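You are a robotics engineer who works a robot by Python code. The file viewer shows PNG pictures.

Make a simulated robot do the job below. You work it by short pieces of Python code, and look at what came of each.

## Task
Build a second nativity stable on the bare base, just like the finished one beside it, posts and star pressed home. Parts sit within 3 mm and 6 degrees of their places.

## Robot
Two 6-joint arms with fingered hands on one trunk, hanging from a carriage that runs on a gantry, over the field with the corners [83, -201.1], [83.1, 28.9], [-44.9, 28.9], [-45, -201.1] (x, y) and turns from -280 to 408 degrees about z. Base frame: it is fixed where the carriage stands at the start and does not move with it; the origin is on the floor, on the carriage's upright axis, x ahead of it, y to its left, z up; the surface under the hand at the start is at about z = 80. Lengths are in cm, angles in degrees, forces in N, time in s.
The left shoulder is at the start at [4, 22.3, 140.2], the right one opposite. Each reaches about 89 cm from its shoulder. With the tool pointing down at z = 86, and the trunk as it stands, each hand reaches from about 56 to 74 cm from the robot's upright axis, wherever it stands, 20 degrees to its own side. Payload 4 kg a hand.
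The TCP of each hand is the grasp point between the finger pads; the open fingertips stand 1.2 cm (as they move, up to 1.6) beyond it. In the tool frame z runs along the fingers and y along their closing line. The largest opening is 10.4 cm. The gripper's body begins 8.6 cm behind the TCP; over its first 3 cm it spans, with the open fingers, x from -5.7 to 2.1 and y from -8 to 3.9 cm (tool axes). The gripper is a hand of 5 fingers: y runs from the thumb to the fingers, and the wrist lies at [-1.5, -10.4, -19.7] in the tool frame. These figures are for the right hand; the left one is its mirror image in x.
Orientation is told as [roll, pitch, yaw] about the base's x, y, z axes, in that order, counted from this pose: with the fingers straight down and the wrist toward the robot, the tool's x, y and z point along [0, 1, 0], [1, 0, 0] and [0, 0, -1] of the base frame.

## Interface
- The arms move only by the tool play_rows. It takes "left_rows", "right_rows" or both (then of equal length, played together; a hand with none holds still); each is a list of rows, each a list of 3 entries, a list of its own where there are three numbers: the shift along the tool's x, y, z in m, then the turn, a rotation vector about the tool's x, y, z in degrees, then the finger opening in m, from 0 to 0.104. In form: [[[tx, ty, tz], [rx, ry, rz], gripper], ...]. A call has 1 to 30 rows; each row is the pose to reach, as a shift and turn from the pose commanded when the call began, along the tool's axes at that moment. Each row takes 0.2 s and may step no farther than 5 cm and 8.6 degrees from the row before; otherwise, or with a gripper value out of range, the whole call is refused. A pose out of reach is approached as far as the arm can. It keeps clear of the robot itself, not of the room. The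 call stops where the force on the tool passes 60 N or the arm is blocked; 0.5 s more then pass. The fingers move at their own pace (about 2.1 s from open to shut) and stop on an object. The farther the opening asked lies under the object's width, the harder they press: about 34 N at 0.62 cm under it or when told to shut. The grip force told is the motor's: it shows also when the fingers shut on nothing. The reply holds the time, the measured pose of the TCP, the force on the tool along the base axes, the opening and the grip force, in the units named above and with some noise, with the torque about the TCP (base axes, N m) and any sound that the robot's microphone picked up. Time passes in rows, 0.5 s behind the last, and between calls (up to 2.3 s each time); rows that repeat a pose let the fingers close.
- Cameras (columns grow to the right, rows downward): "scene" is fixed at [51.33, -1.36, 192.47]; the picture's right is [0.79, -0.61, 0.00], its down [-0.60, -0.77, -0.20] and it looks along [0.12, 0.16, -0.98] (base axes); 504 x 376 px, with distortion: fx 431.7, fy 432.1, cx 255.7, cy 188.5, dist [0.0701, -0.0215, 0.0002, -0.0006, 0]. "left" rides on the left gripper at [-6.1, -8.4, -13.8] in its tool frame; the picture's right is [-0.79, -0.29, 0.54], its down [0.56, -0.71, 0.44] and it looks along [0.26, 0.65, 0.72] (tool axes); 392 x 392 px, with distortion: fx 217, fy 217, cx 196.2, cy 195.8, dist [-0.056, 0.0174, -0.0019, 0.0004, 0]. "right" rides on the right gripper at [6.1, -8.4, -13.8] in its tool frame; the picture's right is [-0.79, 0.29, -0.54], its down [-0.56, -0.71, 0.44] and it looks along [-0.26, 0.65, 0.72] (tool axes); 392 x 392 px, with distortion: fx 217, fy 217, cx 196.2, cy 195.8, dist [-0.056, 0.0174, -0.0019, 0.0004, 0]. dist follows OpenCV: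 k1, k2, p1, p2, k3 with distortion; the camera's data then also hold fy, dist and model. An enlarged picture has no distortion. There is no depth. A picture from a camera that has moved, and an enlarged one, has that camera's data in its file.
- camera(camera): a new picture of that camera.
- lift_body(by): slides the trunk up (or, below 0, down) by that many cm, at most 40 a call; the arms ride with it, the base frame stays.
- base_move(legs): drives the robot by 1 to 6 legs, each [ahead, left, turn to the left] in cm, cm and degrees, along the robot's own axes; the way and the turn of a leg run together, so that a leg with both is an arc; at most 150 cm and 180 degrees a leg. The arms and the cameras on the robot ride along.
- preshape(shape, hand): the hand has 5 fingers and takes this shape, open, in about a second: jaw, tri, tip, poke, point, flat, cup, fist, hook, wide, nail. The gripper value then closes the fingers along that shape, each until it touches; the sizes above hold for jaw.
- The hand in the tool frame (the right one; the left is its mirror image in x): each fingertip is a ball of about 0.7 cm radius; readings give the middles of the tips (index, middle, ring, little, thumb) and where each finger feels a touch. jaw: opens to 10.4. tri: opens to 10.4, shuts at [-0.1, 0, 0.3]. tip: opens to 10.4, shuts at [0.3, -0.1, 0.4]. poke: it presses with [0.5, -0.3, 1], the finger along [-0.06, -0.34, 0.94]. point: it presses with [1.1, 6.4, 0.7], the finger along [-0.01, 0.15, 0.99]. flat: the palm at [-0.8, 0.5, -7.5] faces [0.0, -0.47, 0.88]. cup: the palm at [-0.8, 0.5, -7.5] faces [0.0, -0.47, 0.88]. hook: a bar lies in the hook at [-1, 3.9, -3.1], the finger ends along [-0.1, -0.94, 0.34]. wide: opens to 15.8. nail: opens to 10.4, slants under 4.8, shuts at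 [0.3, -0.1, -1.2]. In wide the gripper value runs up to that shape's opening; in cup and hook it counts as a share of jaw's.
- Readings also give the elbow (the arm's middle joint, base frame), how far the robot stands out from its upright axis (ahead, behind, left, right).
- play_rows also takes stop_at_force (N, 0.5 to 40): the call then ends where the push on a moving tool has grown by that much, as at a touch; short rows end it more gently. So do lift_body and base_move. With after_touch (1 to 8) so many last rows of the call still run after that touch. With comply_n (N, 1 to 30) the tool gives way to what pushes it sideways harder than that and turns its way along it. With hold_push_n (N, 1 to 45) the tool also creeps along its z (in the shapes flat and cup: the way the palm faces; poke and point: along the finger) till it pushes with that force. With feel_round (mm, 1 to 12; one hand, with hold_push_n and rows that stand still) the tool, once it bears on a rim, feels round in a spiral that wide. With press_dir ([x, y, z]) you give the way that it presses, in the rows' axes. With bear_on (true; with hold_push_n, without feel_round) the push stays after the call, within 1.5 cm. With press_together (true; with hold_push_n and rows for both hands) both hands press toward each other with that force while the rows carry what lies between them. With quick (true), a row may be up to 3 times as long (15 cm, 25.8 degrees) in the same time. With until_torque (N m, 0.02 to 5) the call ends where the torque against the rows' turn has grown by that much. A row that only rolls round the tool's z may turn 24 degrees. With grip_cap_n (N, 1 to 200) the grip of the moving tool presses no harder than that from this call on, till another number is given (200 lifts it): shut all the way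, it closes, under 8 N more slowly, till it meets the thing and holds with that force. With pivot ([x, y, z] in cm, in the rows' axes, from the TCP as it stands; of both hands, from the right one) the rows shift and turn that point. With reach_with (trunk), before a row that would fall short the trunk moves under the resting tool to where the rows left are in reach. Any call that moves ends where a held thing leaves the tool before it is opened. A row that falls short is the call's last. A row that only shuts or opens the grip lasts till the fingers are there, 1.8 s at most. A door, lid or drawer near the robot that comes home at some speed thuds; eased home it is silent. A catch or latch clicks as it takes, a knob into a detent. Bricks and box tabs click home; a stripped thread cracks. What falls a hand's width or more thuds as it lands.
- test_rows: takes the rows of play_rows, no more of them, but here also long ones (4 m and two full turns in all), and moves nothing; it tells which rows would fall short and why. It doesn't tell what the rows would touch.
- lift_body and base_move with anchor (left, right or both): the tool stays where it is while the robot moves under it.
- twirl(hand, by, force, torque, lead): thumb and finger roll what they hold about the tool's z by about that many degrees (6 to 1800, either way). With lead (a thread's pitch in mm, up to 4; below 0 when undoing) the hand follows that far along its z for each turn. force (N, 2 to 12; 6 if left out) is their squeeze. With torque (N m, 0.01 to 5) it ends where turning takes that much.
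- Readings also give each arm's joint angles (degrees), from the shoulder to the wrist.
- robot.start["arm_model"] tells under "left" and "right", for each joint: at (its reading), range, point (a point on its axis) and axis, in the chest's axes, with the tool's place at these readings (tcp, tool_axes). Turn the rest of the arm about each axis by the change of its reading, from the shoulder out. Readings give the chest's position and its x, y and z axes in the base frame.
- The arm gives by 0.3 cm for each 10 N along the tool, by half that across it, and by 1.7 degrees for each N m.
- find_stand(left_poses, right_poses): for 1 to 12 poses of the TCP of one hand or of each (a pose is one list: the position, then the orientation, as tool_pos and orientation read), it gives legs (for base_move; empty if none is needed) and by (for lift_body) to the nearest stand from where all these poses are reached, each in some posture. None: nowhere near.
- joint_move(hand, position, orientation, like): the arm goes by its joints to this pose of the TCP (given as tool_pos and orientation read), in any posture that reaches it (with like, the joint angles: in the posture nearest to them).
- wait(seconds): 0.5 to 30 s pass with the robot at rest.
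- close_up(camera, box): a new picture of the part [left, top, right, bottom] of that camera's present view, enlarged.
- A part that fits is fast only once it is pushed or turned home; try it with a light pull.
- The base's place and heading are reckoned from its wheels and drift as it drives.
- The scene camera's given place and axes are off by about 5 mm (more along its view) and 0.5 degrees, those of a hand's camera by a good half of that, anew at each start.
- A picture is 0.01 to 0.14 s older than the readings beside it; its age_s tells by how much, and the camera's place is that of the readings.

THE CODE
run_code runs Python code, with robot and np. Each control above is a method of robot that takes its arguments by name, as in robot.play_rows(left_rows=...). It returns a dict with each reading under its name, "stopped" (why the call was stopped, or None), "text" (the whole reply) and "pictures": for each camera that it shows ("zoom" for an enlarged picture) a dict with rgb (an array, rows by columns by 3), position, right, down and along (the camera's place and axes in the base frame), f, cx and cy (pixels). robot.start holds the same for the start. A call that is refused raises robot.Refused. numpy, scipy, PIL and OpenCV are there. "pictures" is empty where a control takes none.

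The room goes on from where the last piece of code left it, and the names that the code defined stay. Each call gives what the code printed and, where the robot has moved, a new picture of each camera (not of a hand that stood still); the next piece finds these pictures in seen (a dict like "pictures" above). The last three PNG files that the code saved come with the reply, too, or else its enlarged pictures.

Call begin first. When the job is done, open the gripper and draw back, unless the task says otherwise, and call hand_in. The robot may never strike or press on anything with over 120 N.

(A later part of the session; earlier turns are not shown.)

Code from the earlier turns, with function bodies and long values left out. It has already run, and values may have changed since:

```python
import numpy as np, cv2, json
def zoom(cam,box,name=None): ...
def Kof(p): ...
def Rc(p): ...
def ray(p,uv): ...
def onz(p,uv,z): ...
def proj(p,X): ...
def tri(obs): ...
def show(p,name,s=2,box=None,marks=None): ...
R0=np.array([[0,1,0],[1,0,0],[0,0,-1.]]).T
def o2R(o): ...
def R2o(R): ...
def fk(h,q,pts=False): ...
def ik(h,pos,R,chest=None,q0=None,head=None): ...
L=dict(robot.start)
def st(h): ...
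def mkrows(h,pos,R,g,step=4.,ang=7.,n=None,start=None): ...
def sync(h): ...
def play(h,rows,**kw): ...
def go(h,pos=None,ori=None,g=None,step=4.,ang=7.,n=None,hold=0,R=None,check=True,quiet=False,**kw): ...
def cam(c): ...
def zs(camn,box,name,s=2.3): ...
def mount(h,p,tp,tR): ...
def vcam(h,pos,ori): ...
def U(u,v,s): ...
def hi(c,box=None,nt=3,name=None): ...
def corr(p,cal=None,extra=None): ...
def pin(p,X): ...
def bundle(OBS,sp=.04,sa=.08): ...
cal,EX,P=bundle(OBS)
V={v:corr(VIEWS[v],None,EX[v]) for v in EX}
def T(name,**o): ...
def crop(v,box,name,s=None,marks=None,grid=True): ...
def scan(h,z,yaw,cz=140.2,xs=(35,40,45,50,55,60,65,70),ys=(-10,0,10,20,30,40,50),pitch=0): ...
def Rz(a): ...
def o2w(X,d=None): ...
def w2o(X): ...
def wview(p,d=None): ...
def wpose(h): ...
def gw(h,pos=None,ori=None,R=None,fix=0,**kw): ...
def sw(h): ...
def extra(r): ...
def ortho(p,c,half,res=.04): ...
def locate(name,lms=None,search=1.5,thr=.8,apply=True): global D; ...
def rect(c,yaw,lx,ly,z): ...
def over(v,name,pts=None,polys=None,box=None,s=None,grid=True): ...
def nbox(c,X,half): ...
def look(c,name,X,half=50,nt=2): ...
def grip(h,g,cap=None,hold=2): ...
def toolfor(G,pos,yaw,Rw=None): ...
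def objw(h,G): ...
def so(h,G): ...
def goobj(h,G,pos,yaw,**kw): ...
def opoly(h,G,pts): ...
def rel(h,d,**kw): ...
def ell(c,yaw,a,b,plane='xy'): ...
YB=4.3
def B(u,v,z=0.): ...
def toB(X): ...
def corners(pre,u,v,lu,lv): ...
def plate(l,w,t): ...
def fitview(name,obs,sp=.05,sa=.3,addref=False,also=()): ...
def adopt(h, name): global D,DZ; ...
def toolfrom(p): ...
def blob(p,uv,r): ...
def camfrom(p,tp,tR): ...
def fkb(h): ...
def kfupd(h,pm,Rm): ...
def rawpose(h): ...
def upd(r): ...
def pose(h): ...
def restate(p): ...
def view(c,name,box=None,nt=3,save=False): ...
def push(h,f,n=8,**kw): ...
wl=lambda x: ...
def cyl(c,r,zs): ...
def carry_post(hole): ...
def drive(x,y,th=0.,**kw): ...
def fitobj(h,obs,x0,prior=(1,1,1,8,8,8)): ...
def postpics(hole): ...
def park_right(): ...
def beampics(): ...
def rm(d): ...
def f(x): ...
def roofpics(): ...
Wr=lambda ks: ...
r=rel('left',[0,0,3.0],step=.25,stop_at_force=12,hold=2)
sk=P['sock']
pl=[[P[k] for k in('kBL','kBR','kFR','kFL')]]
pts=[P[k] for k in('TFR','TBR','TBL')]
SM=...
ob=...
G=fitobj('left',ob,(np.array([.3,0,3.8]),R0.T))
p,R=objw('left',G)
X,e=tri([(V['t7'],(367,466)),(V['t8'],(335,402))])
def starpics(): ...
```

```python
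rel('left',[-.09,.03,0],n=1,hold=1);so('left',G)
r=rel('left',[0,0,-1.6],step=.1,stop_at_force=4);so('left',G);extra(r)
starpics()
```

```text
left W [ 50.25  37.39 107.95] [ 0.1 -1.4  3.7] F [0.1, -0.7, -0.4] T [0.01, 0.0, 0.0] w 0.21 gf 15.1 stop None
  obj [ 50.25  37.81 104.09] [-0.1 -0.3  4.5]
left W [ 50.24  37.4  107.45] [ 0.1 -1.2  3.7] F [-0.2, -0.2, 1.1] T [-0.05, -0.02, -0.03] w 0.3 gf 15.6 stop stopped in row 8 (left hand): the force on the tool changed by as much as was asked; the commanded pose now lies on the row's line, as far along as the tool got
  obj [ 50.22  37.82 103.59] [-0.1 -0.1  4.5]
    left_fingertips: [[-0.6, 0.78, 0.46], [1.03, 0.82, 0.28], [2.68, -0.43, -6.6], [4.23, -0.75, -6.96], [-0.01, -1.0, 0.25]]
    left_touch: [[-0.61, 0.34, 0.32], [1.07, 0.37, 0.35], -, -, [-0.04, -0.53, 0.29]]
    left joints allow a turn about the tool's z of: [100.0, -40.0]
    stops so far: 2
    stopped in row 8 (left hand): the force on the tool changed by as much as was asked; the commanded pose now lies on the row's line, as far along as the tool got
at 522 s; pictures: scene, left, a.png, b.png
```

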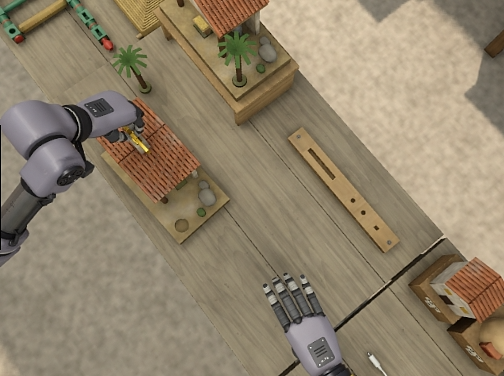

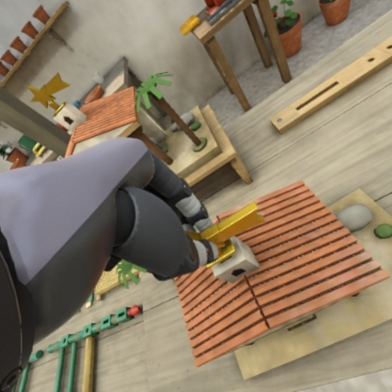

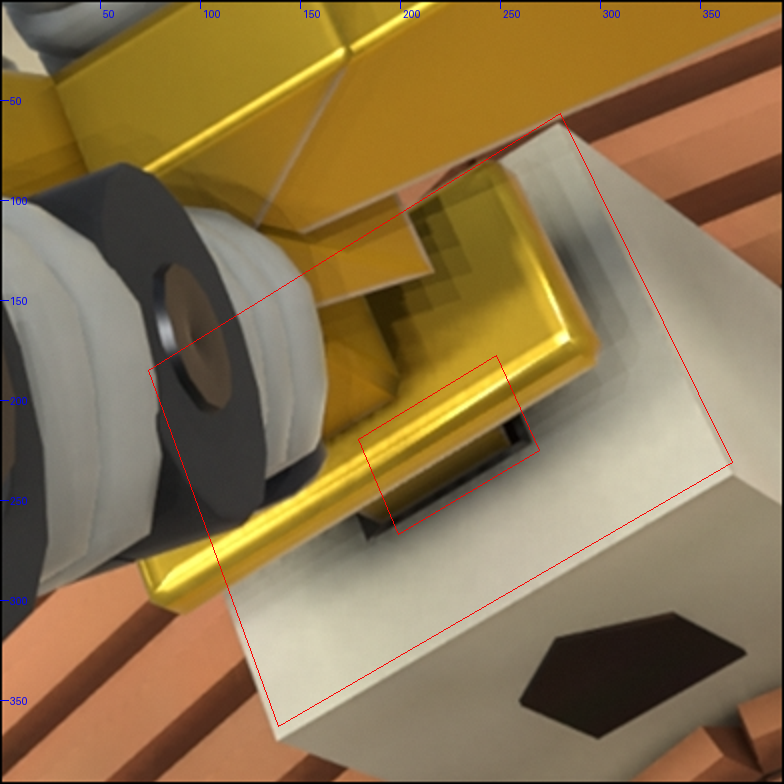

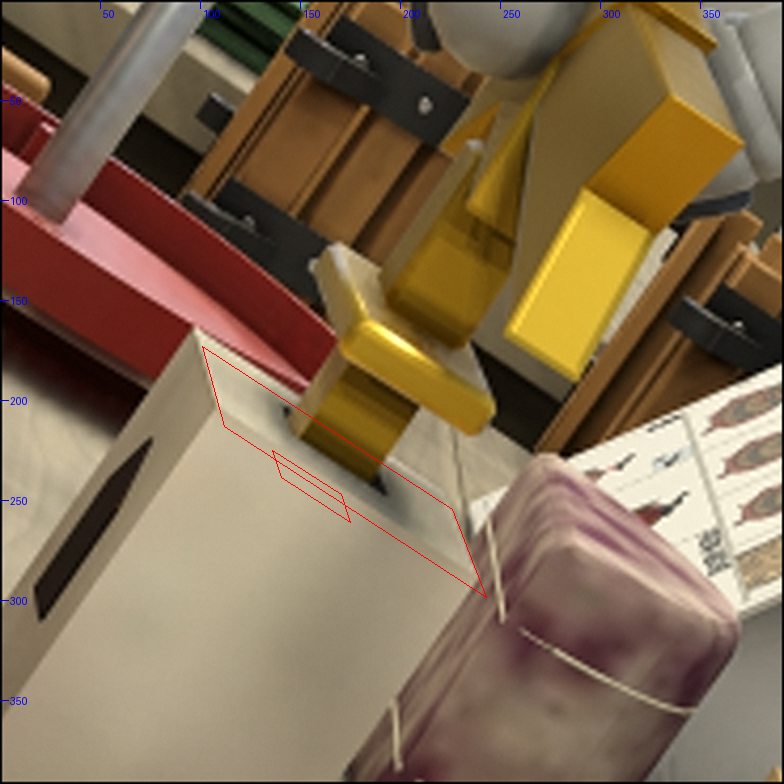

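```python
rel('left',[.07,-.04,0.04],n=1,hold=1);so('left',G)
push('left',4,12,comply_n=1);so('left',G)
starpics()
```

```text
left W [ 50.29  37.24 107.52] [ 0.1 -1.3  3.8] F [0.3, -0.1, 0.0] T [0.03, 0.0, 0.04] w 0.3 gf 15.0 stop None
  obj [ 50.29  37.66 103.66] [-0.  -0.2  4.5]
  off by 1.04 0.1
left W [ 50.32  37.37 106.49] [ 0.1 -1.4  3.7] F [-1.5, 0.0, 2.8] T [0.04, -0.04, 0.02] w 0.11 gf 14.8 stop None
    left_mean force: [-0.03, 0.38, 1.66]
    left_fingertips: [[-0.61, 0.55, 0.46], [1.02, 0.63, 0.26], [2.68, -0.43, -6.6], [4.23, -0.75, -6.96], [0.07, -0.52, 0.15]]
    left_touch: [[-0.68, 0.5, 0.45], [0.69, 0.57, 0.84], -, -, [-0.06, -0.35, 0.16]]
    right_mean force: [0.0, 0.12, -0.05]
    left joints allow a turn about the tool's z of: [100.0, -40.0]
    heard: snap
    stops so far: 2
  obj [ 50.32  37.79 102.63] [-0.1 -0.3  4.4]
at 525 s; pictures: scene, left, a.png, b.png
```

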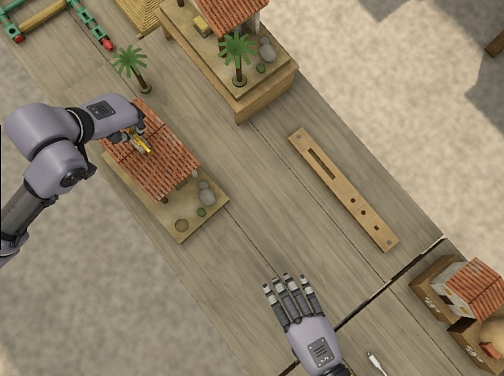

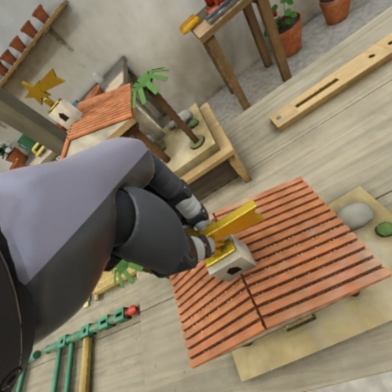

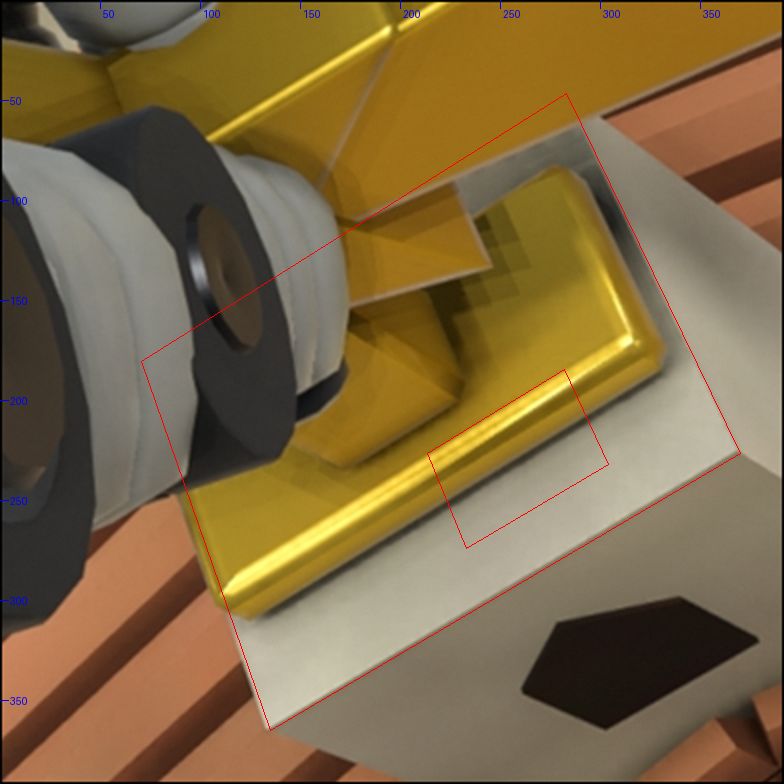

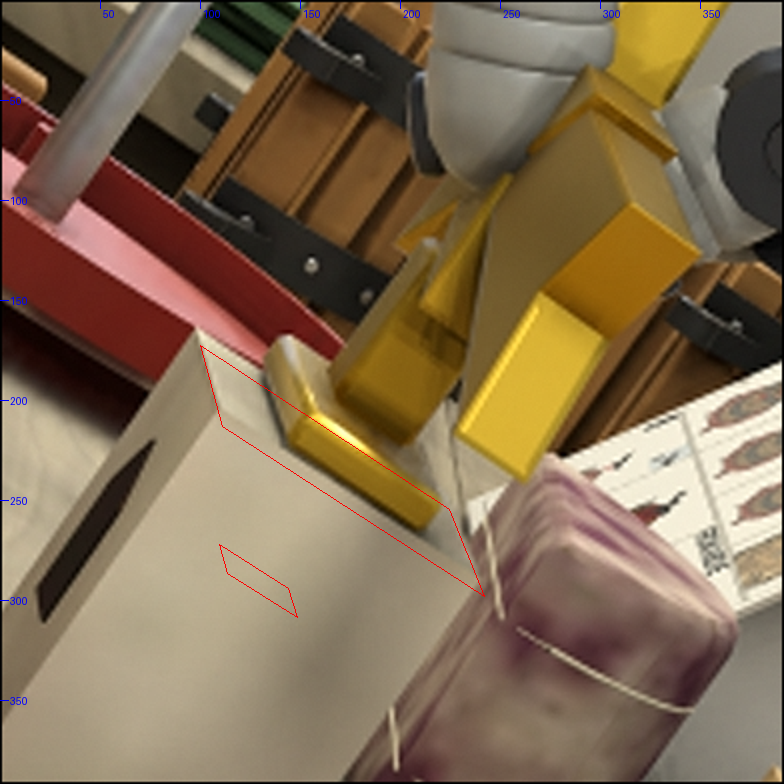

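```python
grip('left',.024,hold=1)
look('right','t8',sk+[0,0,2.5],18,1);over('t8','c.png',s=2)
grip('left',0.0,9,hold=1)
r=rel('left',[0,0,-.5],step=.06,stop_at_force=8);so('left',G);extra(r)
r=upd(robot.wait(seconds=.5));print(L['left_mean force'])
r=rel('left',[0,0,.4],step=.04,stop_at_force=2.5);so('left',G);extra(r)
r=upd(robot.wait(seconds=.5));print(L['left_mean force'])
starpics()
```

```text
left W [ 50.34  37.35 106.44] [ 0.1 -1.4  3.7] F [-0.2, 0.0, 0.6] T [0.02, -0.02, 0.0] w 2.37 gf 0.1 stop None
    left_mean force: [-0.55, 0.16, 0.92]
    left_fingertips: [[-0.68, 1.91, 0.46], [0.97, 1.95, 0.4], [2.65, -0.72, -5.61], [4.11, -0.98, -6.2], [0.04, -1.98, 0.36]]
    right_mean force: [-0.16, -0.18, 0.16]
    left joints allow a turn about the tool's z of: [100.0, -40.0]
    stops so far: 2
left W [ 50.33  37.35 106.43] [ 0.1 -1.4  3.7] F [-1.0, -1.1, 0.9] T [0.01, 0.0, -0.01] w 0.24 gf 9.2 stop None
    left_mean force: [0.21, 0.06, -0.01]
    left_fingertips: [[-0.57, 0.94, 0.44], [0.95, 0.92, 0.49], [2.65, -0.69, -5.75], [4.26, -0.86, -6.51], [-0.01, -1.02, 0.26]]
    left_touch: [[-0.6, 0.42, 0.44], [0.98, 0.4, 0.38], -, -, [0.05, -0.44, 0.33]]
    right_mean force: [0.17, 0.21, 0.11]
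    left joints allow a turn about the tool's z of: [100.0, -40.0]
    stops so far: 2
left W [ 50.35  37.34 106.35] [ 0.4 -1.1  3.7] F [-0.7, -0.1, 2.5] T [0.02, 0.02, -0.02] w 0.31 gf 8.8 stop stopped in row 9 (left hand): the force on the tool changed by as much as was asked; the commanded pose now lies on the row's line, as far along as the tool got
  obj [ 50.33  37.78 102.49] [0.2 0.  4.4]
    left_fingertips: [[-0.54, 0.92, 0.37], [1.03, 0.78, 0.43], [2.7, -0.48, -6.57], [4.33, -0.69, -7.15], [-0.01, -1.02, 0.26]]
    left_touch: [[-0.59, 0.36, 0.42], [1.05, 0.31, 0.41], -, -, [0.02, -0.42, 0.26]]
    left joints allow a turn about the tool's z of: [100.0, -40.0]
    stops so far: 2
    stopped in row 9 (left hand): the force on the tool changed by as much as was asked; the commanded pose now lies on the row's line, as far along as the tool got
[-0.87, -0.47, 1.91]
left W [ 50.26  37.3  106.38] [ 0.4 -1.1  3.6] F [-0.4, 0.4, -0.2] T [-0.01, 0.0, -0.02] w 0.3 gf 8.6 stop stopped in row 6 (left hand): the force on the tool changed by as much as was asked; the commanded pose now lies on the row's line, as far along as the tool got
  obj [ 50.24  37.74 102.53] [0.3 0.  4.3]
    left_fingertips: [[-0.54, 0.92, 0.37], [1.03, 0.78, 0.43], [2.7, -0.48, -6.57], [4.33, -0.69, -7.15], [-0.01, -1.02, 0.26]]
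    left_touch: [[-0.65, 0.47, 0.43], [0.95, 0.39, 0.42], -, -, [-0.05, -0.5, 0.25]]
    left joints allow a turn about the tool's z of: [100.0, -40.0]
    stops so far: 2
    stopped in row 6 (left hand): the force on the tool changed by as much as was asked; the commanded pose now lies on the row's line, as far along as the tool got
[-0.65, -0.31, -0.31]
at 534 s; pictures: scene, c.png, a.png, b.png
```

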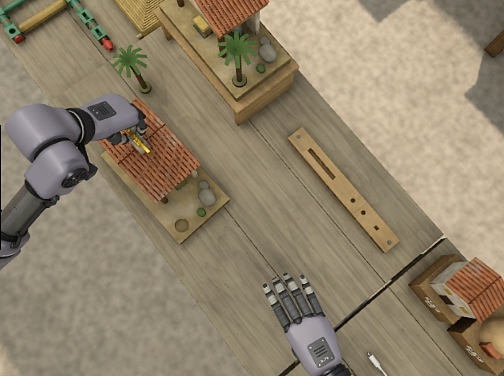

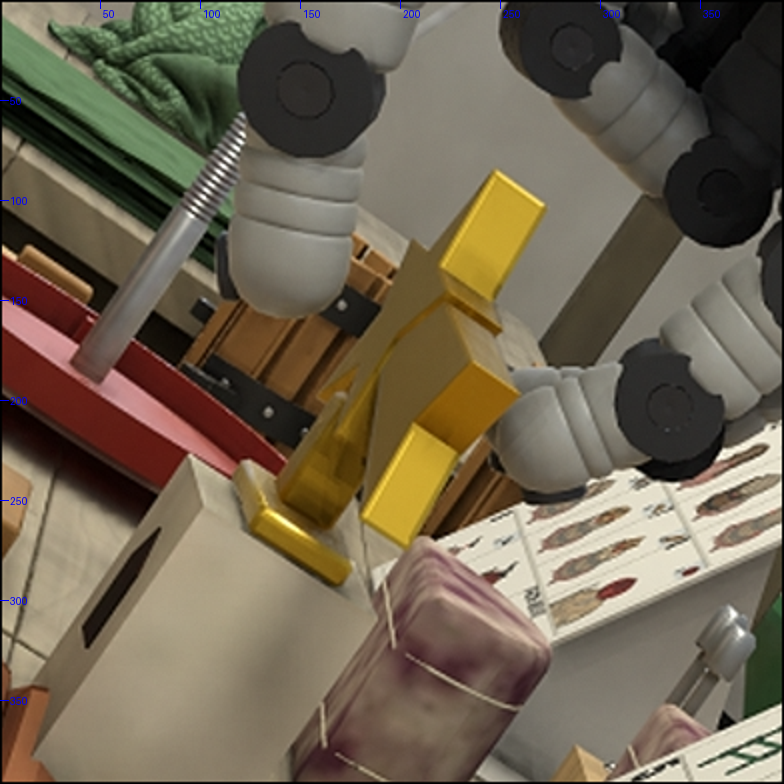

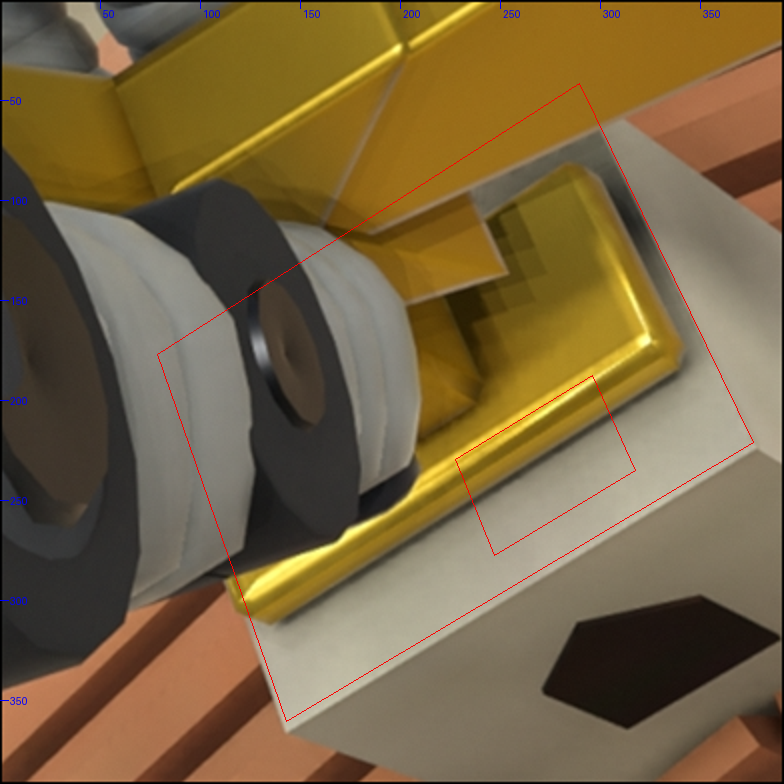

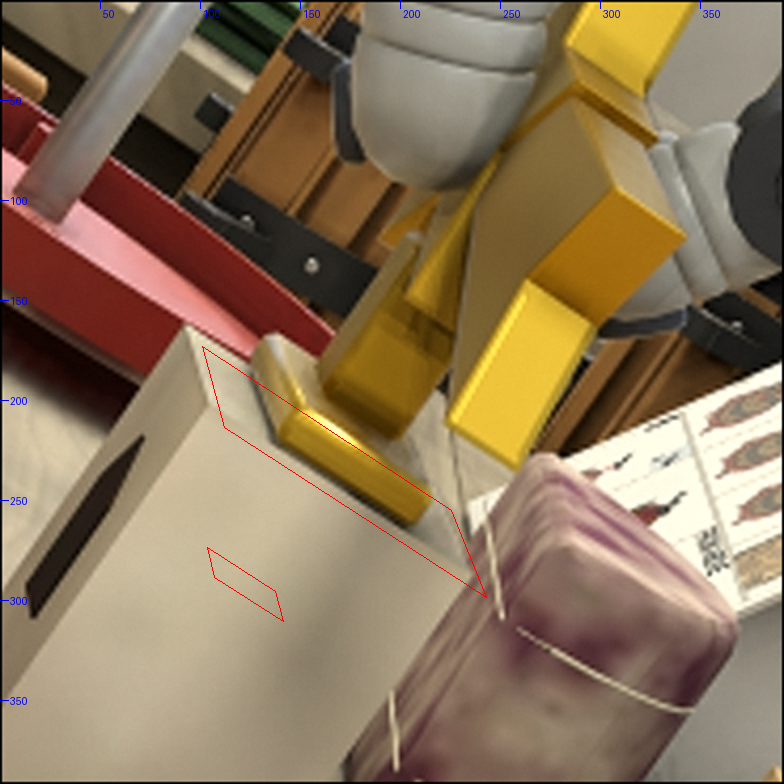

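```python
print(wpose('left'))
import inspect
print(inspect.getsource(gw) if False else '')
r=grip('left',.026,hold=1)
print(sw('left'))
```

```text
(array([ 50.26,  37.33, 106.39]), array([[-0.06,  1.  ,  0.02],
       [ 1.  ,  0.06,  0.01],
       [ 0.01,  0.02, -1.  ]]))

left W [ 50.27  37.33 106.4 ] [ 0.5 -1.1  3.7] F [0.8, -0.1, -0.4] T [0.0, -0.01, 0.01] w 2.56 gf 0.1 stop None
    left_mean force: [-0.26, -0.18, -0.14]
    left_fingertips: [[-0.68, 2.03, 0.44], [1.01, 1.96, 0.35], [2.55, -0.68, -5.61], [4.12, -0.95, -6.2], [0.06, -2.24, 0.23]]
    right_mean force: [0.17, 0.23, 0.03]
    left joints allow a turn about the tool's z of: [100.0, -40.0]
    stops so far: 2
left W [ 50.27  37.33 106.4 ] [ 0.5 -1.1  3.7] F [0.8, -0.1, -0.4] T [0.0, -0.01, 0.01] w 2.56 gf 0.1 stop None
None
at 535 s; pictures: scene, left
```

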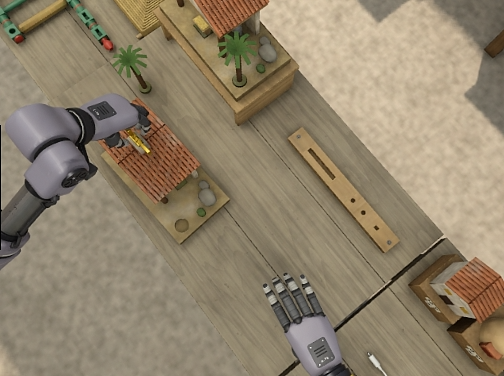

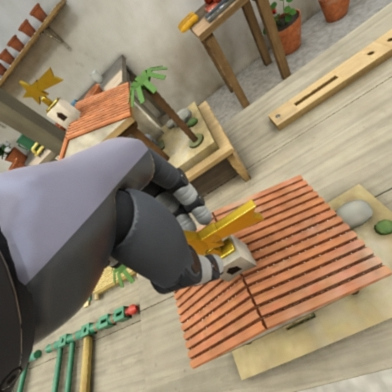

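```python
r=rel('left',(0,0,8),step=1.0,stop_at_force=4)
print(sw('left'))
print(L.keys() if hasattr(L,'keys') else type(L))
```

```text
left W [ 50.2   37.31 114.44] [ 0.4 -1.1  3.7] F [-0.3, 0.5, -0.1] T [-0.03, -0.01, 0.0] w 2.57 gf 0.0 stop None
left W [ 50.2   37.31 114.44] [ 0.4 -1.1  3.7] F [-0.3, 0.5, -0.1] T [-0.03, -0.01, 0.0] w 2.57 gf 0.0 stop None
None
dict_keys(['stopped', 'text', 'time', 'left_tool_pos', 'left_orientation', 'left_wrist_force', 'left_torque', 'left_width', 'left_grip_force', 'left_shape', 'left_fingertips', 'left_joint angles', 'left_elbow', 'right_tool_pos', 'right_orientation', 'right_wrist_force', 'right_torque', 'right_width', 'right_grip_force', 'right_shape', 'right_fingertips', 'right_joint angles', 'right_elbow', 'trunk travel left (down, up)', 'robot x, y, heading', 'stands out', 'chest position', 'chest axes', 'pictures', 'arm_model', "left joints allow a turn about the tool's z of", 'left_mean force', 'right_mean force', "right joints allow a turn about the tool's z of", 'left_touch', 'stopped in row 5 (left hand)', 'stopped in row 8 (left hand)', 'stopped in row 4 (left hand)', 'stopped in row 9 (left hand)', 'stopped in row 7 (left hand)', 'stopped in row 13 (left hand)', 'stops so far', 'stopped in leg 1', 'heard', 'stopped in row 3 (left hand)', 'stopped in row 14 (left hand)', 'stopped in row 15 (left hand)', 'stopped in row 12 (left hand)', 'stopped in row 6 (left hand)'])
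at 539 s; pictures: scene, left
```

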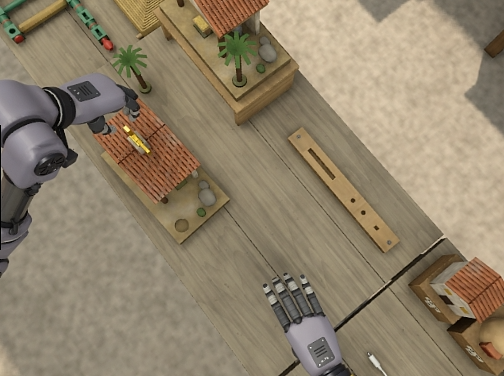

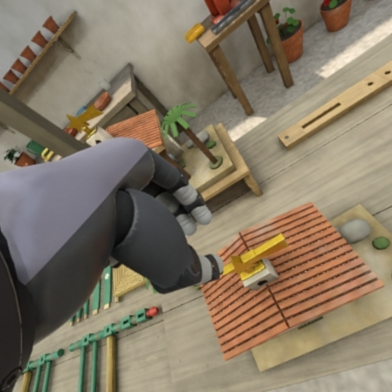

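```python
import inspect
r=robot.close_up(camera='scene',box=[100,35,170,105])
from PIL import Image
Image.fromarray(r['pictures']['zoom']['rgb']).save('a.png')
r=robot.close_up(camera='scene',box=[205,25,275,95])
Image.fromarray(r['pictures']['zoom']['rgb']).save('b.png')
r=robot.close_up(camera='left',box=[150,90,240,180])
Image.fromarray(r['pictures']['zoom']['rgb']).save('c.png')
print(P)
```

```text
{'bBL': array([57.1 , 50.31, 81.98]), 'bBR': array([59.39, 18.9 , 82.08]), 'bFL': array([40.15, 49.03, 82.05]), 'beL': array([62.17, 39.26, 81.39]), 'beR': array([64.75, 22.26, 81.39]), 'dBL': array([53.08, 36.27, 81.96]), 'dBR': array([53.6 , 29.31, 82.1 ]), 'dFL': array([49.75, 35.98, 81.97]), 'dFR': array([50.23, 29.06, 82.07]), 'hL': array([44.86, 45.99, 82.02]), 'hR': array([46.15, 28.86, 82.02]), 'mBL': array([47.21, 39.85, 81.98]), 'mBR': array([47.55, 35.28, 82.04]), 'mFL': array([44.25, 39.59, 82.  ]), 'mFR': array([44.58, 35.07, 82.03]), 'oBL': array([52.33, 46.61, 81.98]), 'oBR': array([52.79, 39.68, 82.02]), 'oFL': array([49.  , 46.37, 81.98]), 'oFR': array([49.48, 39.4 , 82.13]), 'p1': array([84.06, -1.11, 94.22]), 'p2': array([84.02, -5.09, 94.26]), 'pr': array([45.68, 21.08, 82.1 ]), 'rA': array([ 54.22, -10.54,  81.56]), 'rB': array([ 51.72, -23.75,  81.65]), 'rC': array([ 76.35, -14.81,  81.39]), 'rD': array([ 73.78, -27.89,  81.65]), 'sBL': array([55.66, 43.22, 82.01]), 'sBR': array([56.37, 33.13, 82.06]), 'sFL': array([54.57, 43.13, 82.06]), 'sFR': array([55.33, 33.07, 82.01]), 'tA': array([ 62.58, -17.93,  89.05]), 'tB': array([ 62.1 , -20.5 ,  88.85]), 'tC': array([ 65.82, -18.6 ,  89.13]), 'tD': array([ 65.32, -21.08,  89.28]), 'wwL': array([83.37, 13.33, 87.17]), 'wwR': array([83.46,  9.39, 87.17]), 'M roof FR tile': array([ 77.49,  43.55, 106.76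]), 'M roof FR plate bottom': array([ 78.38,  44.23, 105.35]), 'M roof BR tile': array([ 90.82,  43.44, 107.17]), 'M postR foot': array([79.22, 46.1 , 94.2 ]), 'M postL foot': array([76.14, 60.64, 96.26]), 'M baseFR': array([74.95, 35.12, 93.99]), 'M baseBR': array([91.65, 35.05, 94.08]), 'M baseFL': array([72.92, 64.14, 95.74]), 'M wall R bottom front': array([89.33, 45.76, 93.95]), 'M palm foot': array([78.19, 38.25, 94.57]), 'M palm top': array([ 78.  ,  37.71, 109.5 ]), 'palm foot': array([60.26, 57.71, 81.32]), 'palm top': array([60.27, 58.1 , 95.07]), 'wall TLf': array([83.81, 20.87, 93.58]), 'wall TRf': array([83.91,  2.12, 93.1 ]), 'wall BLf': array([83.5 , 20.69, 82.17]), 'wall BRf': array([83.51,  2.13, 82.08]), 'p1 foot': array([84.11, -1.07, 82.06]), 'p2 foot': array([84.18, -5.08, 82.01]), 'MBR': array([47.64, 35.22, 82.02]), 'MFL': array([44.15, 39.69, 82.02]), 'MFR': array([44.5 , 34.98, 82.02]), 'MpL': array([79.99, 63.93, 93.89]), 'MpR': array([79.72, 46.29, 93.94]), 'bFR': array([42.47, 17.57, 82.15]), 'gA': array([42.88,  2.13, 83.1 ]), 'gB': array([42.98, -2.  , 83.09]), 'gC': array([45.64,  2.33, 83.03]), 'gD': array([45.75, -1.86, 82.95]), 'dTL': array([54.24, 11.32, 80.77]), 'dTR': array([55.06,  8.53, 80.62]), 'dHR': array([61.58,  9.95, 80.71]), 'oHL': array([65.64, -0.37, 80.79]), 'oTL': array([63.17, -7.01, 80.75]), 'oTR': array([65.92, -8.07, 81.04]), 'dbody': array([57.34, 10.44, 84.1 ]), 'obody': array([65.64, -4.63, 83.68]), 'M roof BR plate bottom': array([ 92.34,  45.52, 104.98]), 'M roof FL plate bottom': array([ 78.32,  66.03, 105.36]), 'M tower': array([ 83.44,  56.61, 114.78]), 'DBL': array([53.14, 36.35, 82.02]), 'DBR': array([53.67, 29.25, 82.02]), 'DFL': array([49.65, 36.09, 82.02]), 'DFR': array([50.18, 28.99, 82.02]), 'OBL': array([52.36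, 46.72, 82.02]), 'OBR': array([52.89, 39.62, 82.02]), 'OFL': array([48.87, 46.46, 82.02]), 'OFR': array([49.4 , 39.36, 82.02]), 'MBL': array([47.29, 39.92, 82.02]), 'SBL': array([55.7 , 43.33, 82.02]), 'SBR': array([56.47, 33.11, 82.02]), 'SFL': array([54.45, 43.23, 82.02]), 'SFR': array([55.22, 33.01, 82.02]), 'pL': array([44.86, 45.99, 94.27]), 'pR': array([46.15, 28.86, 94.27]), 'qL': array([44.86, 45.99, 92.02]), 'qR': array([46.15, 28.86, 92.02]), 'eRTF': array([45.36, 27.38, 93.42]), 'eRTB': array([47.15, 27.52, 93.42]), 'eRBF': array([45.36, 27.38, 92.02]), 'eRBB': array([47.15, 27.52, 92.02]), 'eLTF': array([43.86, 47.33, 93.42]), 'eLBF': array([43.86, 47.33, 92.02]), 'TFR': array([ 49.19,  36.02, 102.67]), 'TBR': array([ 51.78,  36.21, 102.67]), 'TBL': array([ 51.53,  39.6 , 102.67]), 'kBL': array([ 50.76,  38.49, 102.67]), 'kBR': array([ 50.86,  37.18, 102.67]), 'kFR': array([ 49.95,  37.14, 102.67]), 'kFL': array([ 49.87,  38.43, 102.67]), 'sock': array([ 50.36,  37.81, 102.67]), 'st_topF': array([ 83.75, -10.16,  87.52]), 'st_topB': array([ 84.61, -10.16,  87.45]), 'st_rF': array([ 83.81, -12.25,  85.95]), 'st_rB': array([ 84.57, -12.23,  85.97]), 'st_lF': array([83.82, -8.15, 85.85]), 'st_llF': array([83.83, -8.85, 83.42]), 'st_lrF': array([ 83.82, -11.44,  83.45]), 'st_inL': array([83.84, -9.59, 85.99]), 'st_inR': array([ 83.81, -10.73,  85.98]), 'st_tailT': array([ 83.81, -15.55,  85.72]), 'st_tailB': array([ 83.83, -15.36,  83.3 ]), 'st_tailTb': array([ 84.52, -15.55,  85.66]), 'st_plFL': array([83.56, -8.58, 81.89]), 'st_plFR': array([ 83.59, -11.7 ,  81.81]), 'st_notch': array([ 83.83, -14.76,  84.58]), 'TFL': array([ 48.94,  39.41, 102.67])}
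at 539 s; pictures: a.png, b.png, c.png
```

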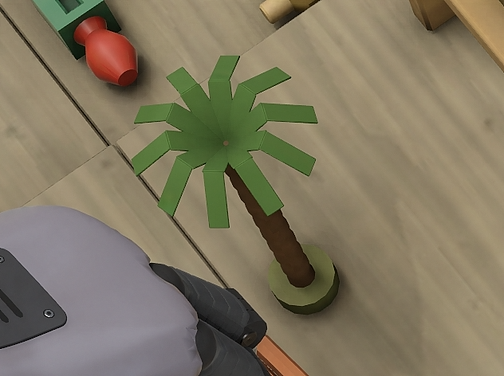

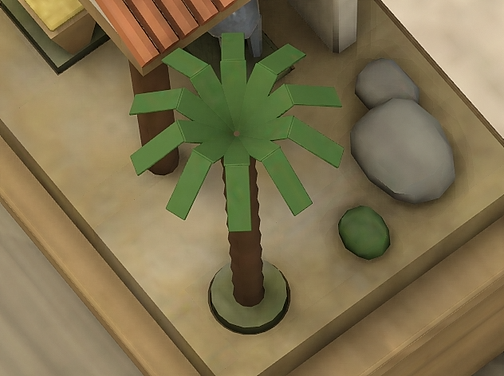

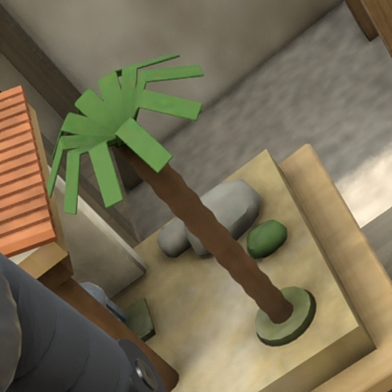

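```python
look('left','PM1',np.array([78.1,38,101.5]),half=45,nt=2)
over('PM1','a.png',polys=[np.array([[78.19,38.25,94.57],[78.19,38.25,110]])])
look('scene','PM2',np.array([78.1,38,101.5]),half=35,nt=2)
over('PM2','b.png',polys=[np.array([[78.19,38.25,94.57],[78.19,38.25,110]])])
look('scene','PP2',np.array([60.26,57.7,88]),half=35,nt=2)
over('PP2','c.png',polys=[np.array([[60.26,57.71,81.3],[60.26,57.71,95.07]])])
print(V['PM1'].keys(), V['PM1']['rgb'].shape)
```

```text
dict_keys(['position', 'right', 'down', 'along', 'f', 'cx', 'cy', 'rgb', 'cam', 'spread', 'odo', 'tool', 'tw']) (760, 764, 3)
at 539 s; pictures: a.png, b.png, c.png
```

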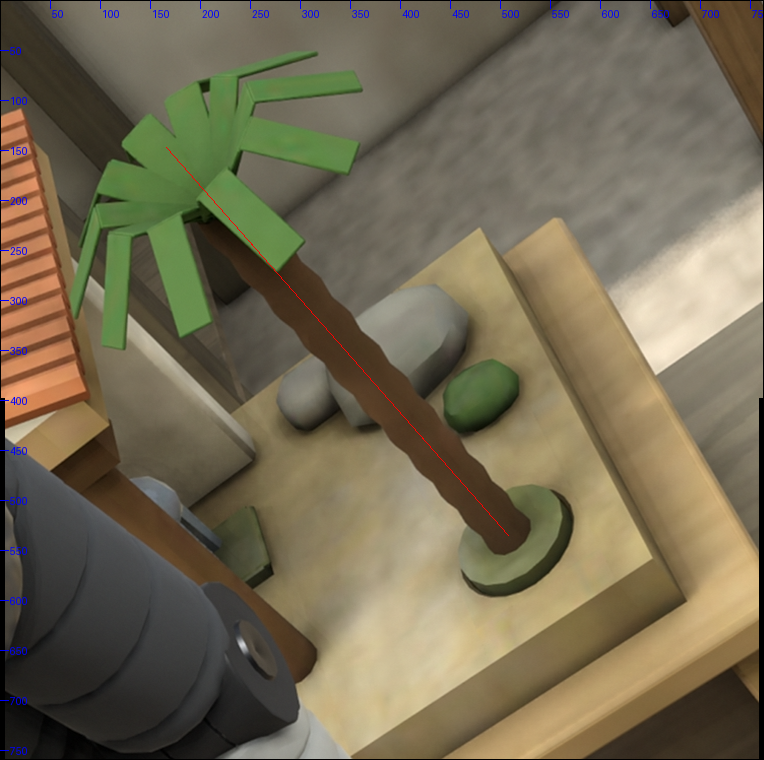

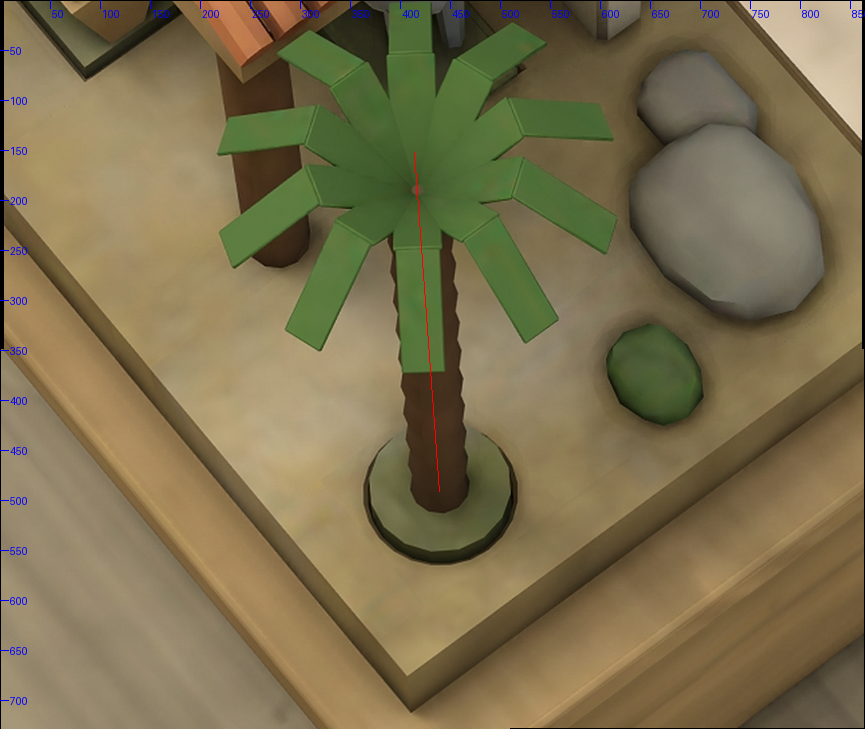

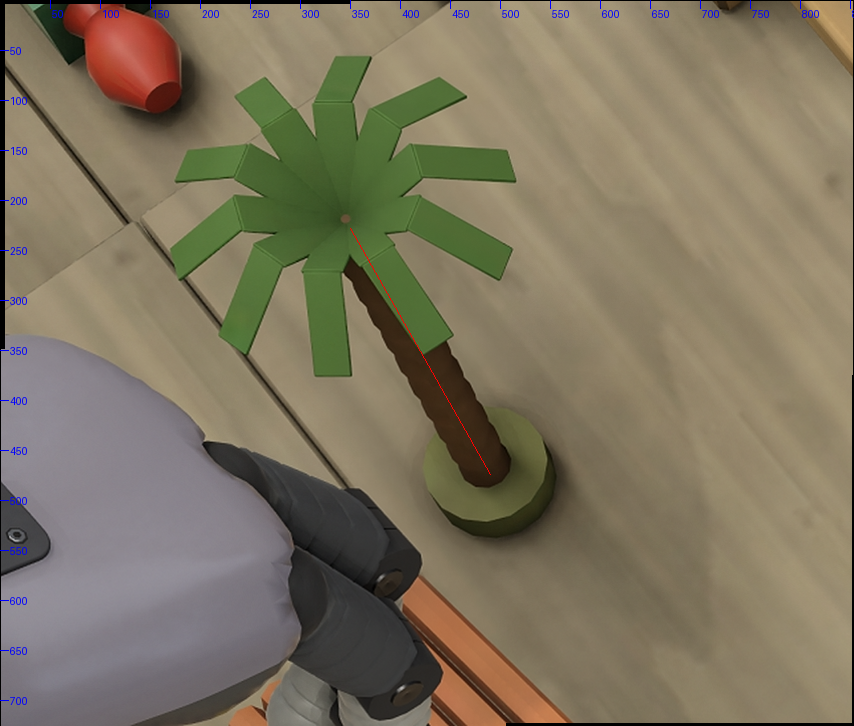

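```python
tm=[(423,372),(303,341),(226,250),(222,137),(293,42),(410,-5),(529,33),(606,121),(611,237),(542,331)]
tp=[(333,376),(232,345),(175,264),(181,166),(250,86),(353,56),(453,87),(511,166),(506,264),(438,345)]
for nm,tips,ax,zs in (('PM2',tm,(78.19,38.25),np.arange(105,111,.1)),('PP2',tp,(60.26,57.71),np.arange(91,98,.1))):
    best=None
    for z in zs:
        X=np.array([onz(V[nm],t,z) for t in tips]); c=X.mean(0); d=np.linalg.norm(c[:2]-ax)
        if best is None or d<best[0]: best=(d,z,X,c)
    d,z,X,c=best
    a=np.degrees(np.arctan2(X[:,1]-c[1],X[:,0]-c[0]))
    print(nm,round(d,2),round(z,2),c,np.linalg.norm(X[:,:2]-c[:2],axis=1),a%36)
# foot disc
for nm,uvs,z in (('PP2',[(424,470),(548,462),(490,520),(490,407)],81.3),('PM2',[(369,490),(512,488),(440,551)],94.57)):
    X=np.array([onz(V[nm],t,z) for t in uvs]); print(X, np.linalg.norm(X[0]-X[1]))
print(toB(P['pr']))
print(L['left_joint angles'],L['chest position'],L['robot x, y, heading'],L['trunk travel left (down, up)'])
```

```text
PM2 0.02 108.7 [ 78.19  38.27 108.7 ] [4.21 4.21 4.19 4.19 4.18 4.36 4.19 4.2  4.2  4.2 ] [17.86 18.35 18.23 18.6  18.18 17.85 17.91 18.05 17.41 18.04]
PP2 0.02 95.7 [60.26 57.73 95.7 ] [4.18 4.18 4.15 4.17 4.18 4.18 4.17 4.16 4.17 4.17] [15.59 15.65 15.66 15.84 15.47 15.71 15.52 15.6  15.78 15.61]
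[[58.93 58.93 81.3 ]
 [61.71 57.03 81.3 ]
 [59.49 56.63 81.3 ]
 [61.41 59.33 81.3 ]] 3.3717506952945406
[[76.91 39.33 94.57]
 [79.62 37.25 94.57]
 [77.27 37.04 94.57]] 3.416260988519662
[ -1.05 -16.31   0.08]
[11.9, 3.4, 0.0, 122.9, 0.9, -96.8, 3.7] [1.75, 7.86, 147.02] [1.67, 7.58, 0.6] [-64.4, 15.6]
at 539 s; pictures: none, as the robot has not moved
```

```python
def HS(yaw,tilt):
    y=np.radians(yaw);t=np.radians(tilt)
    z=np.array([np.cos(t)*np.cos(y),np.cos(t)*np.sin(y),-np.sin(t)]); yy=np.array([-np.sin(y),np.cos(y),0]); x=np.cross(yy,z)
    return np.column_stack([x,yy,z])
am=robot.start['arm_model']['left']
print(am)
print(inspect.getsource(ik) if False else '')
q0=np.array(L['left_joint angles'])
print(ik('left',*wpose('left')))
for tilt in (15,25):
  for cz in (147,135,125):
    for cx,cy in ((-10,25),(0,25),(-10,15),(0,15)):
        q,e,m=ik('left',np.array([60.26,57.71,88.5]),HS(-40,tilt),chest=np.array([cx,cy,cz]),q0=q0,head=0)
        print('pick',tilt,cz,cx,cy,np.round(q),round(float(np.max(e)),2),round(float(m),0))
```

```text
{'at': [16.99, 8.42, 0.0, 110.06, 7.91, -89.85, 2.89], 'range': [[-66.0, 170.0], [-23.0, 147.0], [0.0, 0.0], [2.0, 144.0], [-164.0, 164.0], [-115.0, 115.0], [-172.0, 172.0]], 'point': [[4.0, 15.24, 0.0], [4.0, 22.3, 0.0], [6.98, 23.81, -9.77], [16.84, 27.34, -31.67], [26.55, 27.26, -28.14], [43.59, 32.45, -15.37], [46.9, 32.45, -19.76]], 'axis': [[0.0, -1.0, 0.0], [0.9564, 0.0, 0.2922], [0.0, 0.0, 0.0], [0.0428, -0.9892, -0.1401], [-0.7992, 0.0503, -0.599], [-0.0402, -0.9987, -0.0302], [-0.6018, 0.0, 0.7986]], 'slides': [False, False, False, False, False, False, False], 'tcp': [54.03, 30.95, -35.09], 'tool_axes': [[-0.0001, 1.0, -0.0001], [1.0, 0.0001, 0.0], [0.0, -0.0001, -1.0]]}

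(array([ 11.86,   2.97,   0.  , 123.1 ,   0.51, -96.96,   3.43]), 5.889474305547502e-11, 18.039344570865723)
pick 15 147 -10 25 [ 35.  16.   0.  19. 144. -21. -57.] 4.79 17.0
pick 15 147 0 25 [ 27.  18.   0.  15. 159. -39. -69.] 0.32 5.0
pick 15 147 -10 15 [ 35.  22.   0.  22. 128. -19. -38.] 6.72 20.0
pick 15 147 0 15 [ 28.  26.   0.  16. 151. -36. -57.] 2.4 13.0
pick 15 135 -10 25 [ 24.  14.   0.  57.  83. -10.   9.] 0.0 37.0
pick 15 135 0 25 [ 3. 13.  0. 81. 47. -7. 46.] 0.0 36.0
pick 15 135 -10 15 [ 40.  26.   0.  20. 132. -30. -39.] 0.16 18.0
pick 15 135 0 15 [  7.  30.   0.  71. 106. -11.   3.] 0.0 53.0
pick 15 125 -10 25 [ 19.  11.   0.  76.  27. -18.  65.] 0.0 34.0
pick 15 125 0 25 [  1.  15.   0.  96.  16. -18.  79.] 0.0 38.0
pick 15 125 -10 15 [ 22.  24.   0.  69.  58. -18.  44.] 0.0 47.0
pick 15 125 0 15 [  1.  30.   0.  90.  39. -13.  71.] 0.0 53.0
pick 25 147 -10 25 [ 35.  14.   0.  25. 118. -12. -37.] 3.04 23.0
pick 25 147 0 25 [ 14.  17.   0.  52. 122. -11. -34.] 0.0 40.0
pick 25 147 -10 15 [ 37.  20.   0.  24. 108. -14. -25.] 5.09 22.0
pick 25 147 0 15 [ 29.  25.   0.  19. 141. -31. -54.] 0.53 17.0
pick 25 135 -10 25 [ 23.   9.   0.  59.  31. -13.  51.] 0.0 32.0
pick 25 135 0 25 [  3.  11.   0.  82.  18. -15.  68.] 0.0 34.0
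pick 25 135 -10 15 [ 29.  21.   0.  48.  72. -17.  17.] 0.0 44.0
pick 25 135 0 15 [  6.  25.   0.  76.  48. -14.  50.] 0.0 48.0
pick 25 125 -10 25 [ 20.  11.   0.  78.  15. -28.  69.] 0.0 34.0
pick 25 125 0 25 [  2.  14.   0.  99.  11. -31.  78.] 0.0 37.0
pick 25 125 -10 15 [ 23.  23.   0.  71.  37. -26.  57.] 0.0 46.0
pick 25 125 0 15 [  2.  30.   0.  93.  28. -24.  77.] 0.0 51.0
at 539 s; pictures: none, as the robot has not moved
```

```python
qs=np.array([10,15,0,90,10,-30,75.])
for tilt in (20,28):
  for cz in (125,118):
    for cx,cy in ((-10,28),(-3,28),(-3,20)):
        q,e,m=ik('left',np.array([60.26,57.71,88.5]),HS(-40,tilt),chest=np.array([cx,cy,cz]),q0=qs,head=0)
        print('pick',tilt,cz,cx,cy,np.round(q),round(float(np.max(e)),2),round(float(m),0))
    for cx,cy in ((-15,0),(-15,-10),(-15,-20),(-25,-10),(-8,-10)):
        q,e,m=ik('left',np.array([45.68,21.08,89.7]),HS(2.8,tilt),chest=np.array([cx,cy,cz]),q0=qs,head=0)
        print('   place',tilt,cz,cx,cy,np.round(q),round(float(np.max(e)),2),round(float(m),0))
print(L['stands out'],L['right_elbow'],L['left_elbow'],L['right_joint angles'])
```

```text
pick 20 125 -10 28 [ 19.   7.   0.  78.  14. -23.  71.] 0.0 30.0
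pick 20 125 -3 28 [  7.   9.   0.  93.  10. -26.  76.] 0.0 32.0
pick 20 125 -3 20 [  7.  21.   0.  90.  24. -23.  74.] 0.0 44.0
   place 20 125 -15 0 [  7. -20.   0.  80. -90. -46. 156.] 0.0 3.0
   place 20 125 -15 -10 [  7.  -7.   0.  84. -73. -45. 149.] 0.0 16.0
   place 20 125 -15 -20 [  7.   7.   0.  84. -58. -44. 148.] 0.0 24.0
   place 20 125 -25 -10 [ 25.  -5.   0.  60. -77. -44. 159.] 0.0 13.0
   place 20 125 -8 -10 [ -4.  -9.   0.  97. -73. -44. 146.] 0.0 14.0
pick 20 118 -10 28 [ 20.   8.   0.  88.  11. -34.  75.] 0.0 31.0
pick 20 118 -3 28 [  8.  10.   0. 103.   9. -38.  80.] 0.0 33.0
pick 20 118 -3 20 [  8.  24.   0.  99.  20. -32.  83.] 0.0 45.0
   place 20 118 -15 0 [  9. -23.   0.  89. -84. -47. 141.] 0.88 0.0
   place 20 118 -15 -10 [ 10. -10.   0.  95. -65. -50. 132.] 0.0 13.0
   place 20 118 -15 -20 [ 10.   6.   0.  95. -49. -52. 133.] 0.0 29.0
   place 20 118 -25 -10 [ 26.  -7.   0.  71. -68. -49. 143.] 0.0 16.0
   place 20 118 -8 -10 [ -1. -13.   0. 108. -65. -49. 128.] 0.0 10.0
pick 28 125 -10 28 [ 21.   6.   0.  80.   7. -32.  71.] 0.0 29.0
pick 28 125 -3 28 [  8.   8.   0.  96.   6. -36.  74.] 0.0 31.0
pick 28 125 -3 20 [  8.  21.   0.  92.  19. -32.  74.] 0.0 44.0
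   place 28 125 -15 0 [  9. -22.   0.  82. -81. -51. 140.] 0.0 1.0
   place 28 125 -15 -10 [ 10.  -9.   0.  87. -64. -52. 134.] 0.0 14.0
   place 28 125 -15 -20 [ 10.   6.   0.  87. -49. -51. 132.] 0.0 29.0
   place 28 125 -25 -10 [ 27.  -6.   0.  62. -67. -49. 144.] 0.0 17.0
   place 28 125 -8 -10 [ -2. -11.   0. 100. -64. -51. 130.] 0.0 12.0
pick 28 118 -10 28 [ 23.   7.   0.  89.   7. -44.  73.] 0.0 30.0
pick 28 118 -3 28 [ 11.   9.   0. 105.   6. -48.  76.] 0.0 32.0
pick 28 118 -3 20 [ 10.  24.   0. 101.  18. -43.  80.] 0.0 43.0
   place 28 118 -15 0 [ 12. -23.   0.  90. -75. -52. 128.] 1.93 0.0
   place 28 118 -15 -10 [ 13. -12.   0.  96. -59. -58. 120.] 0.0 11.0
   place 28 118 -15 -20 [ 13.   6.   0.  97. -42. -60. 121.] 0.0 29.0
   place 28 118 -25 -10 [ 29.  -8.   0.  72. -60. -56. 130.] 0.0 15.0
   place 28 118 -8 -10 [  2. -15.   0. 110. -59. -57. 115.] 0.0 8.0
[57.9, 9.4, 35.2, 42.0] [18.58, -25.65, 116.84] [15.38, 32.19, 113.83] [17.6, 19.1, 0.0, 83.6, 94.1, -84.4, -76.7]
at 539 s; pictures: none, as the robot has not moved
```

```python
from scipy.spatial.transform import Rotation as Rot, Slerp
def pathik(h,p0,R0_,p1,R1_,chest,q,n=8,head=0,pr=True):
    sl=Slerp([0,1],Rot.from_matrix([R0_,R1_]))
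    for s in np.linspace(0,1,n+1):
        q,e,m=ik(h,np.array(p0)*(1-s)+np.array(p1)*s,sl(s).as_matrix(),chest=np.array(chest,float),q0=q,head=head)
        if pr: print(h,round(s,2),np.round(q),round(float(np.max(e)),2),round(float(m),0))
    return q
p,R=wpose('left')
q=pathik('left',p+np.array([-6.7,14.4,2]),R,(44,68,114),HS(-40,22),(-5,22,147),np.array(L['left_joint angles']))
pr_,Rr=wpose('right'); print(pr_,R2o(Rr))
qr=np.array(L['right_joint angles'])
for ch in ((-5,22,127),):
    for pos in ((46,6,106),(46,6,100),(46,0,96)):
        q_,e,m=ik('right',np.array(pos),Rr,chest=np.array(ch),q0=qr,head=0); print(ch,pos,np.round(q_),np.max(e).round(2),round(m))
for ch in ((-15,-18,127),):
    for pos,o in (((45,-5,100),(0,-40,80)),((45,-5,96),(0,-40,70)),((45,-2,94),(0,-40,60)),((42,-2,94),(0,-40,50)),((45,0,94),(0,-30,60))):
        Rr2=o2R(o)
        q_,e,m=ik('right',np.array(pos),Rr2,chest=np.array(ch),q0=qr,head=0); print(ch,pos,o,np.round(q_),np.max(e).round(2),round(m), 'cam',np.array(pos)+Rr2@np.array([6.1,-8.4,-13.8]),Rr2@np.array([-.26,.65,.72]))
```

```text
left 0.0 [  13.    5.    0.  125.    2. -101.    5.] 0.0 14.0
left 0.12 [  8.  18.   0. 127.  15. -92.  22.] 0.0 17.0
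left 0.25 [  0.  31.   0. 128.  24. -78.  39.] 0.0 16.0
left 0.38 [ -8.  42.   0. 127.  28. -62.  55.] 0.0 17.0
left 0.5 [-16.  51.   0. 124.  26. -45.  71.] 0.0 20.0
left 0.62 [-23.  57.   0. 119.  19. -31.  89.] 0.0 25.0
left 0.75 [-26.  57.   0. 113.   6. -19. 109.] 0.0 31.0
left 0.88 [-27.  57.   0. 102. -27.  -7. 151.] 0.0 21.0
left 1.0 [-24.  54.   0.  98. -31.  -6. 161.] 1.39 11.0
[ 52.85  -8.26 106.09] [  0.04 -39.94  79.94]
(-5, 22, 127) (46, 6, 106) [ 25.  27.   0. 108.  99. -84. -45.] 0.0 31
(-5, 22, 127) (46, 6, 100) [ 21.  24.   0. 103.  97. -84. -54.] 0.0 31
(-5, 22, 127) (46, 0, 96) [ 20.  31.   0.  93. 105. -85. -65.] 0.0 30
(-15, -18, 127) (45, -5, 100) (0, -40, 80) [ 38. -21.   0.  75.  53. -81. -62.] 0.0 2 cam [ 36.33 -19.01 105.17] [ 0.42  0.9  -0.13]
(-15, -18, 127) (45, -5, 96) (0, -40, 70) [ 31. -23.   0.  79.  48. -73. -63.] 0.51 0 cam [ 34.03 -17.3  101.17] [ 0.57  0.81 -0.13]
(-15, -18, 127) (45, -2, 94) (0, -40, 60) [ 30. -23.   0.  73.  52. -63. -67.] 3.57 0 cam [ 32.06 -12.2   99.17] [ 0.71  0.7  -0.13]
(-15, -18, 127) (42, -2, 94) (0, -40, 50) [ 22. -23.   0.  81.  55. -61. -68.] 6.72 0 cam [27.49 -9.8  99.17] [ 0.82  0.57 -0.13]
(-15, -18, 127) (45, 0, 94) (0, -30, 60) [ 38. -23.   0.  62.  48. -66. -63.] 5.9 0 cam [ 32.63  -9.23 101.75] [ 0.69  0.67 -0.3 ]
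at 539 s; pictures: none, as the robot has not moved
```

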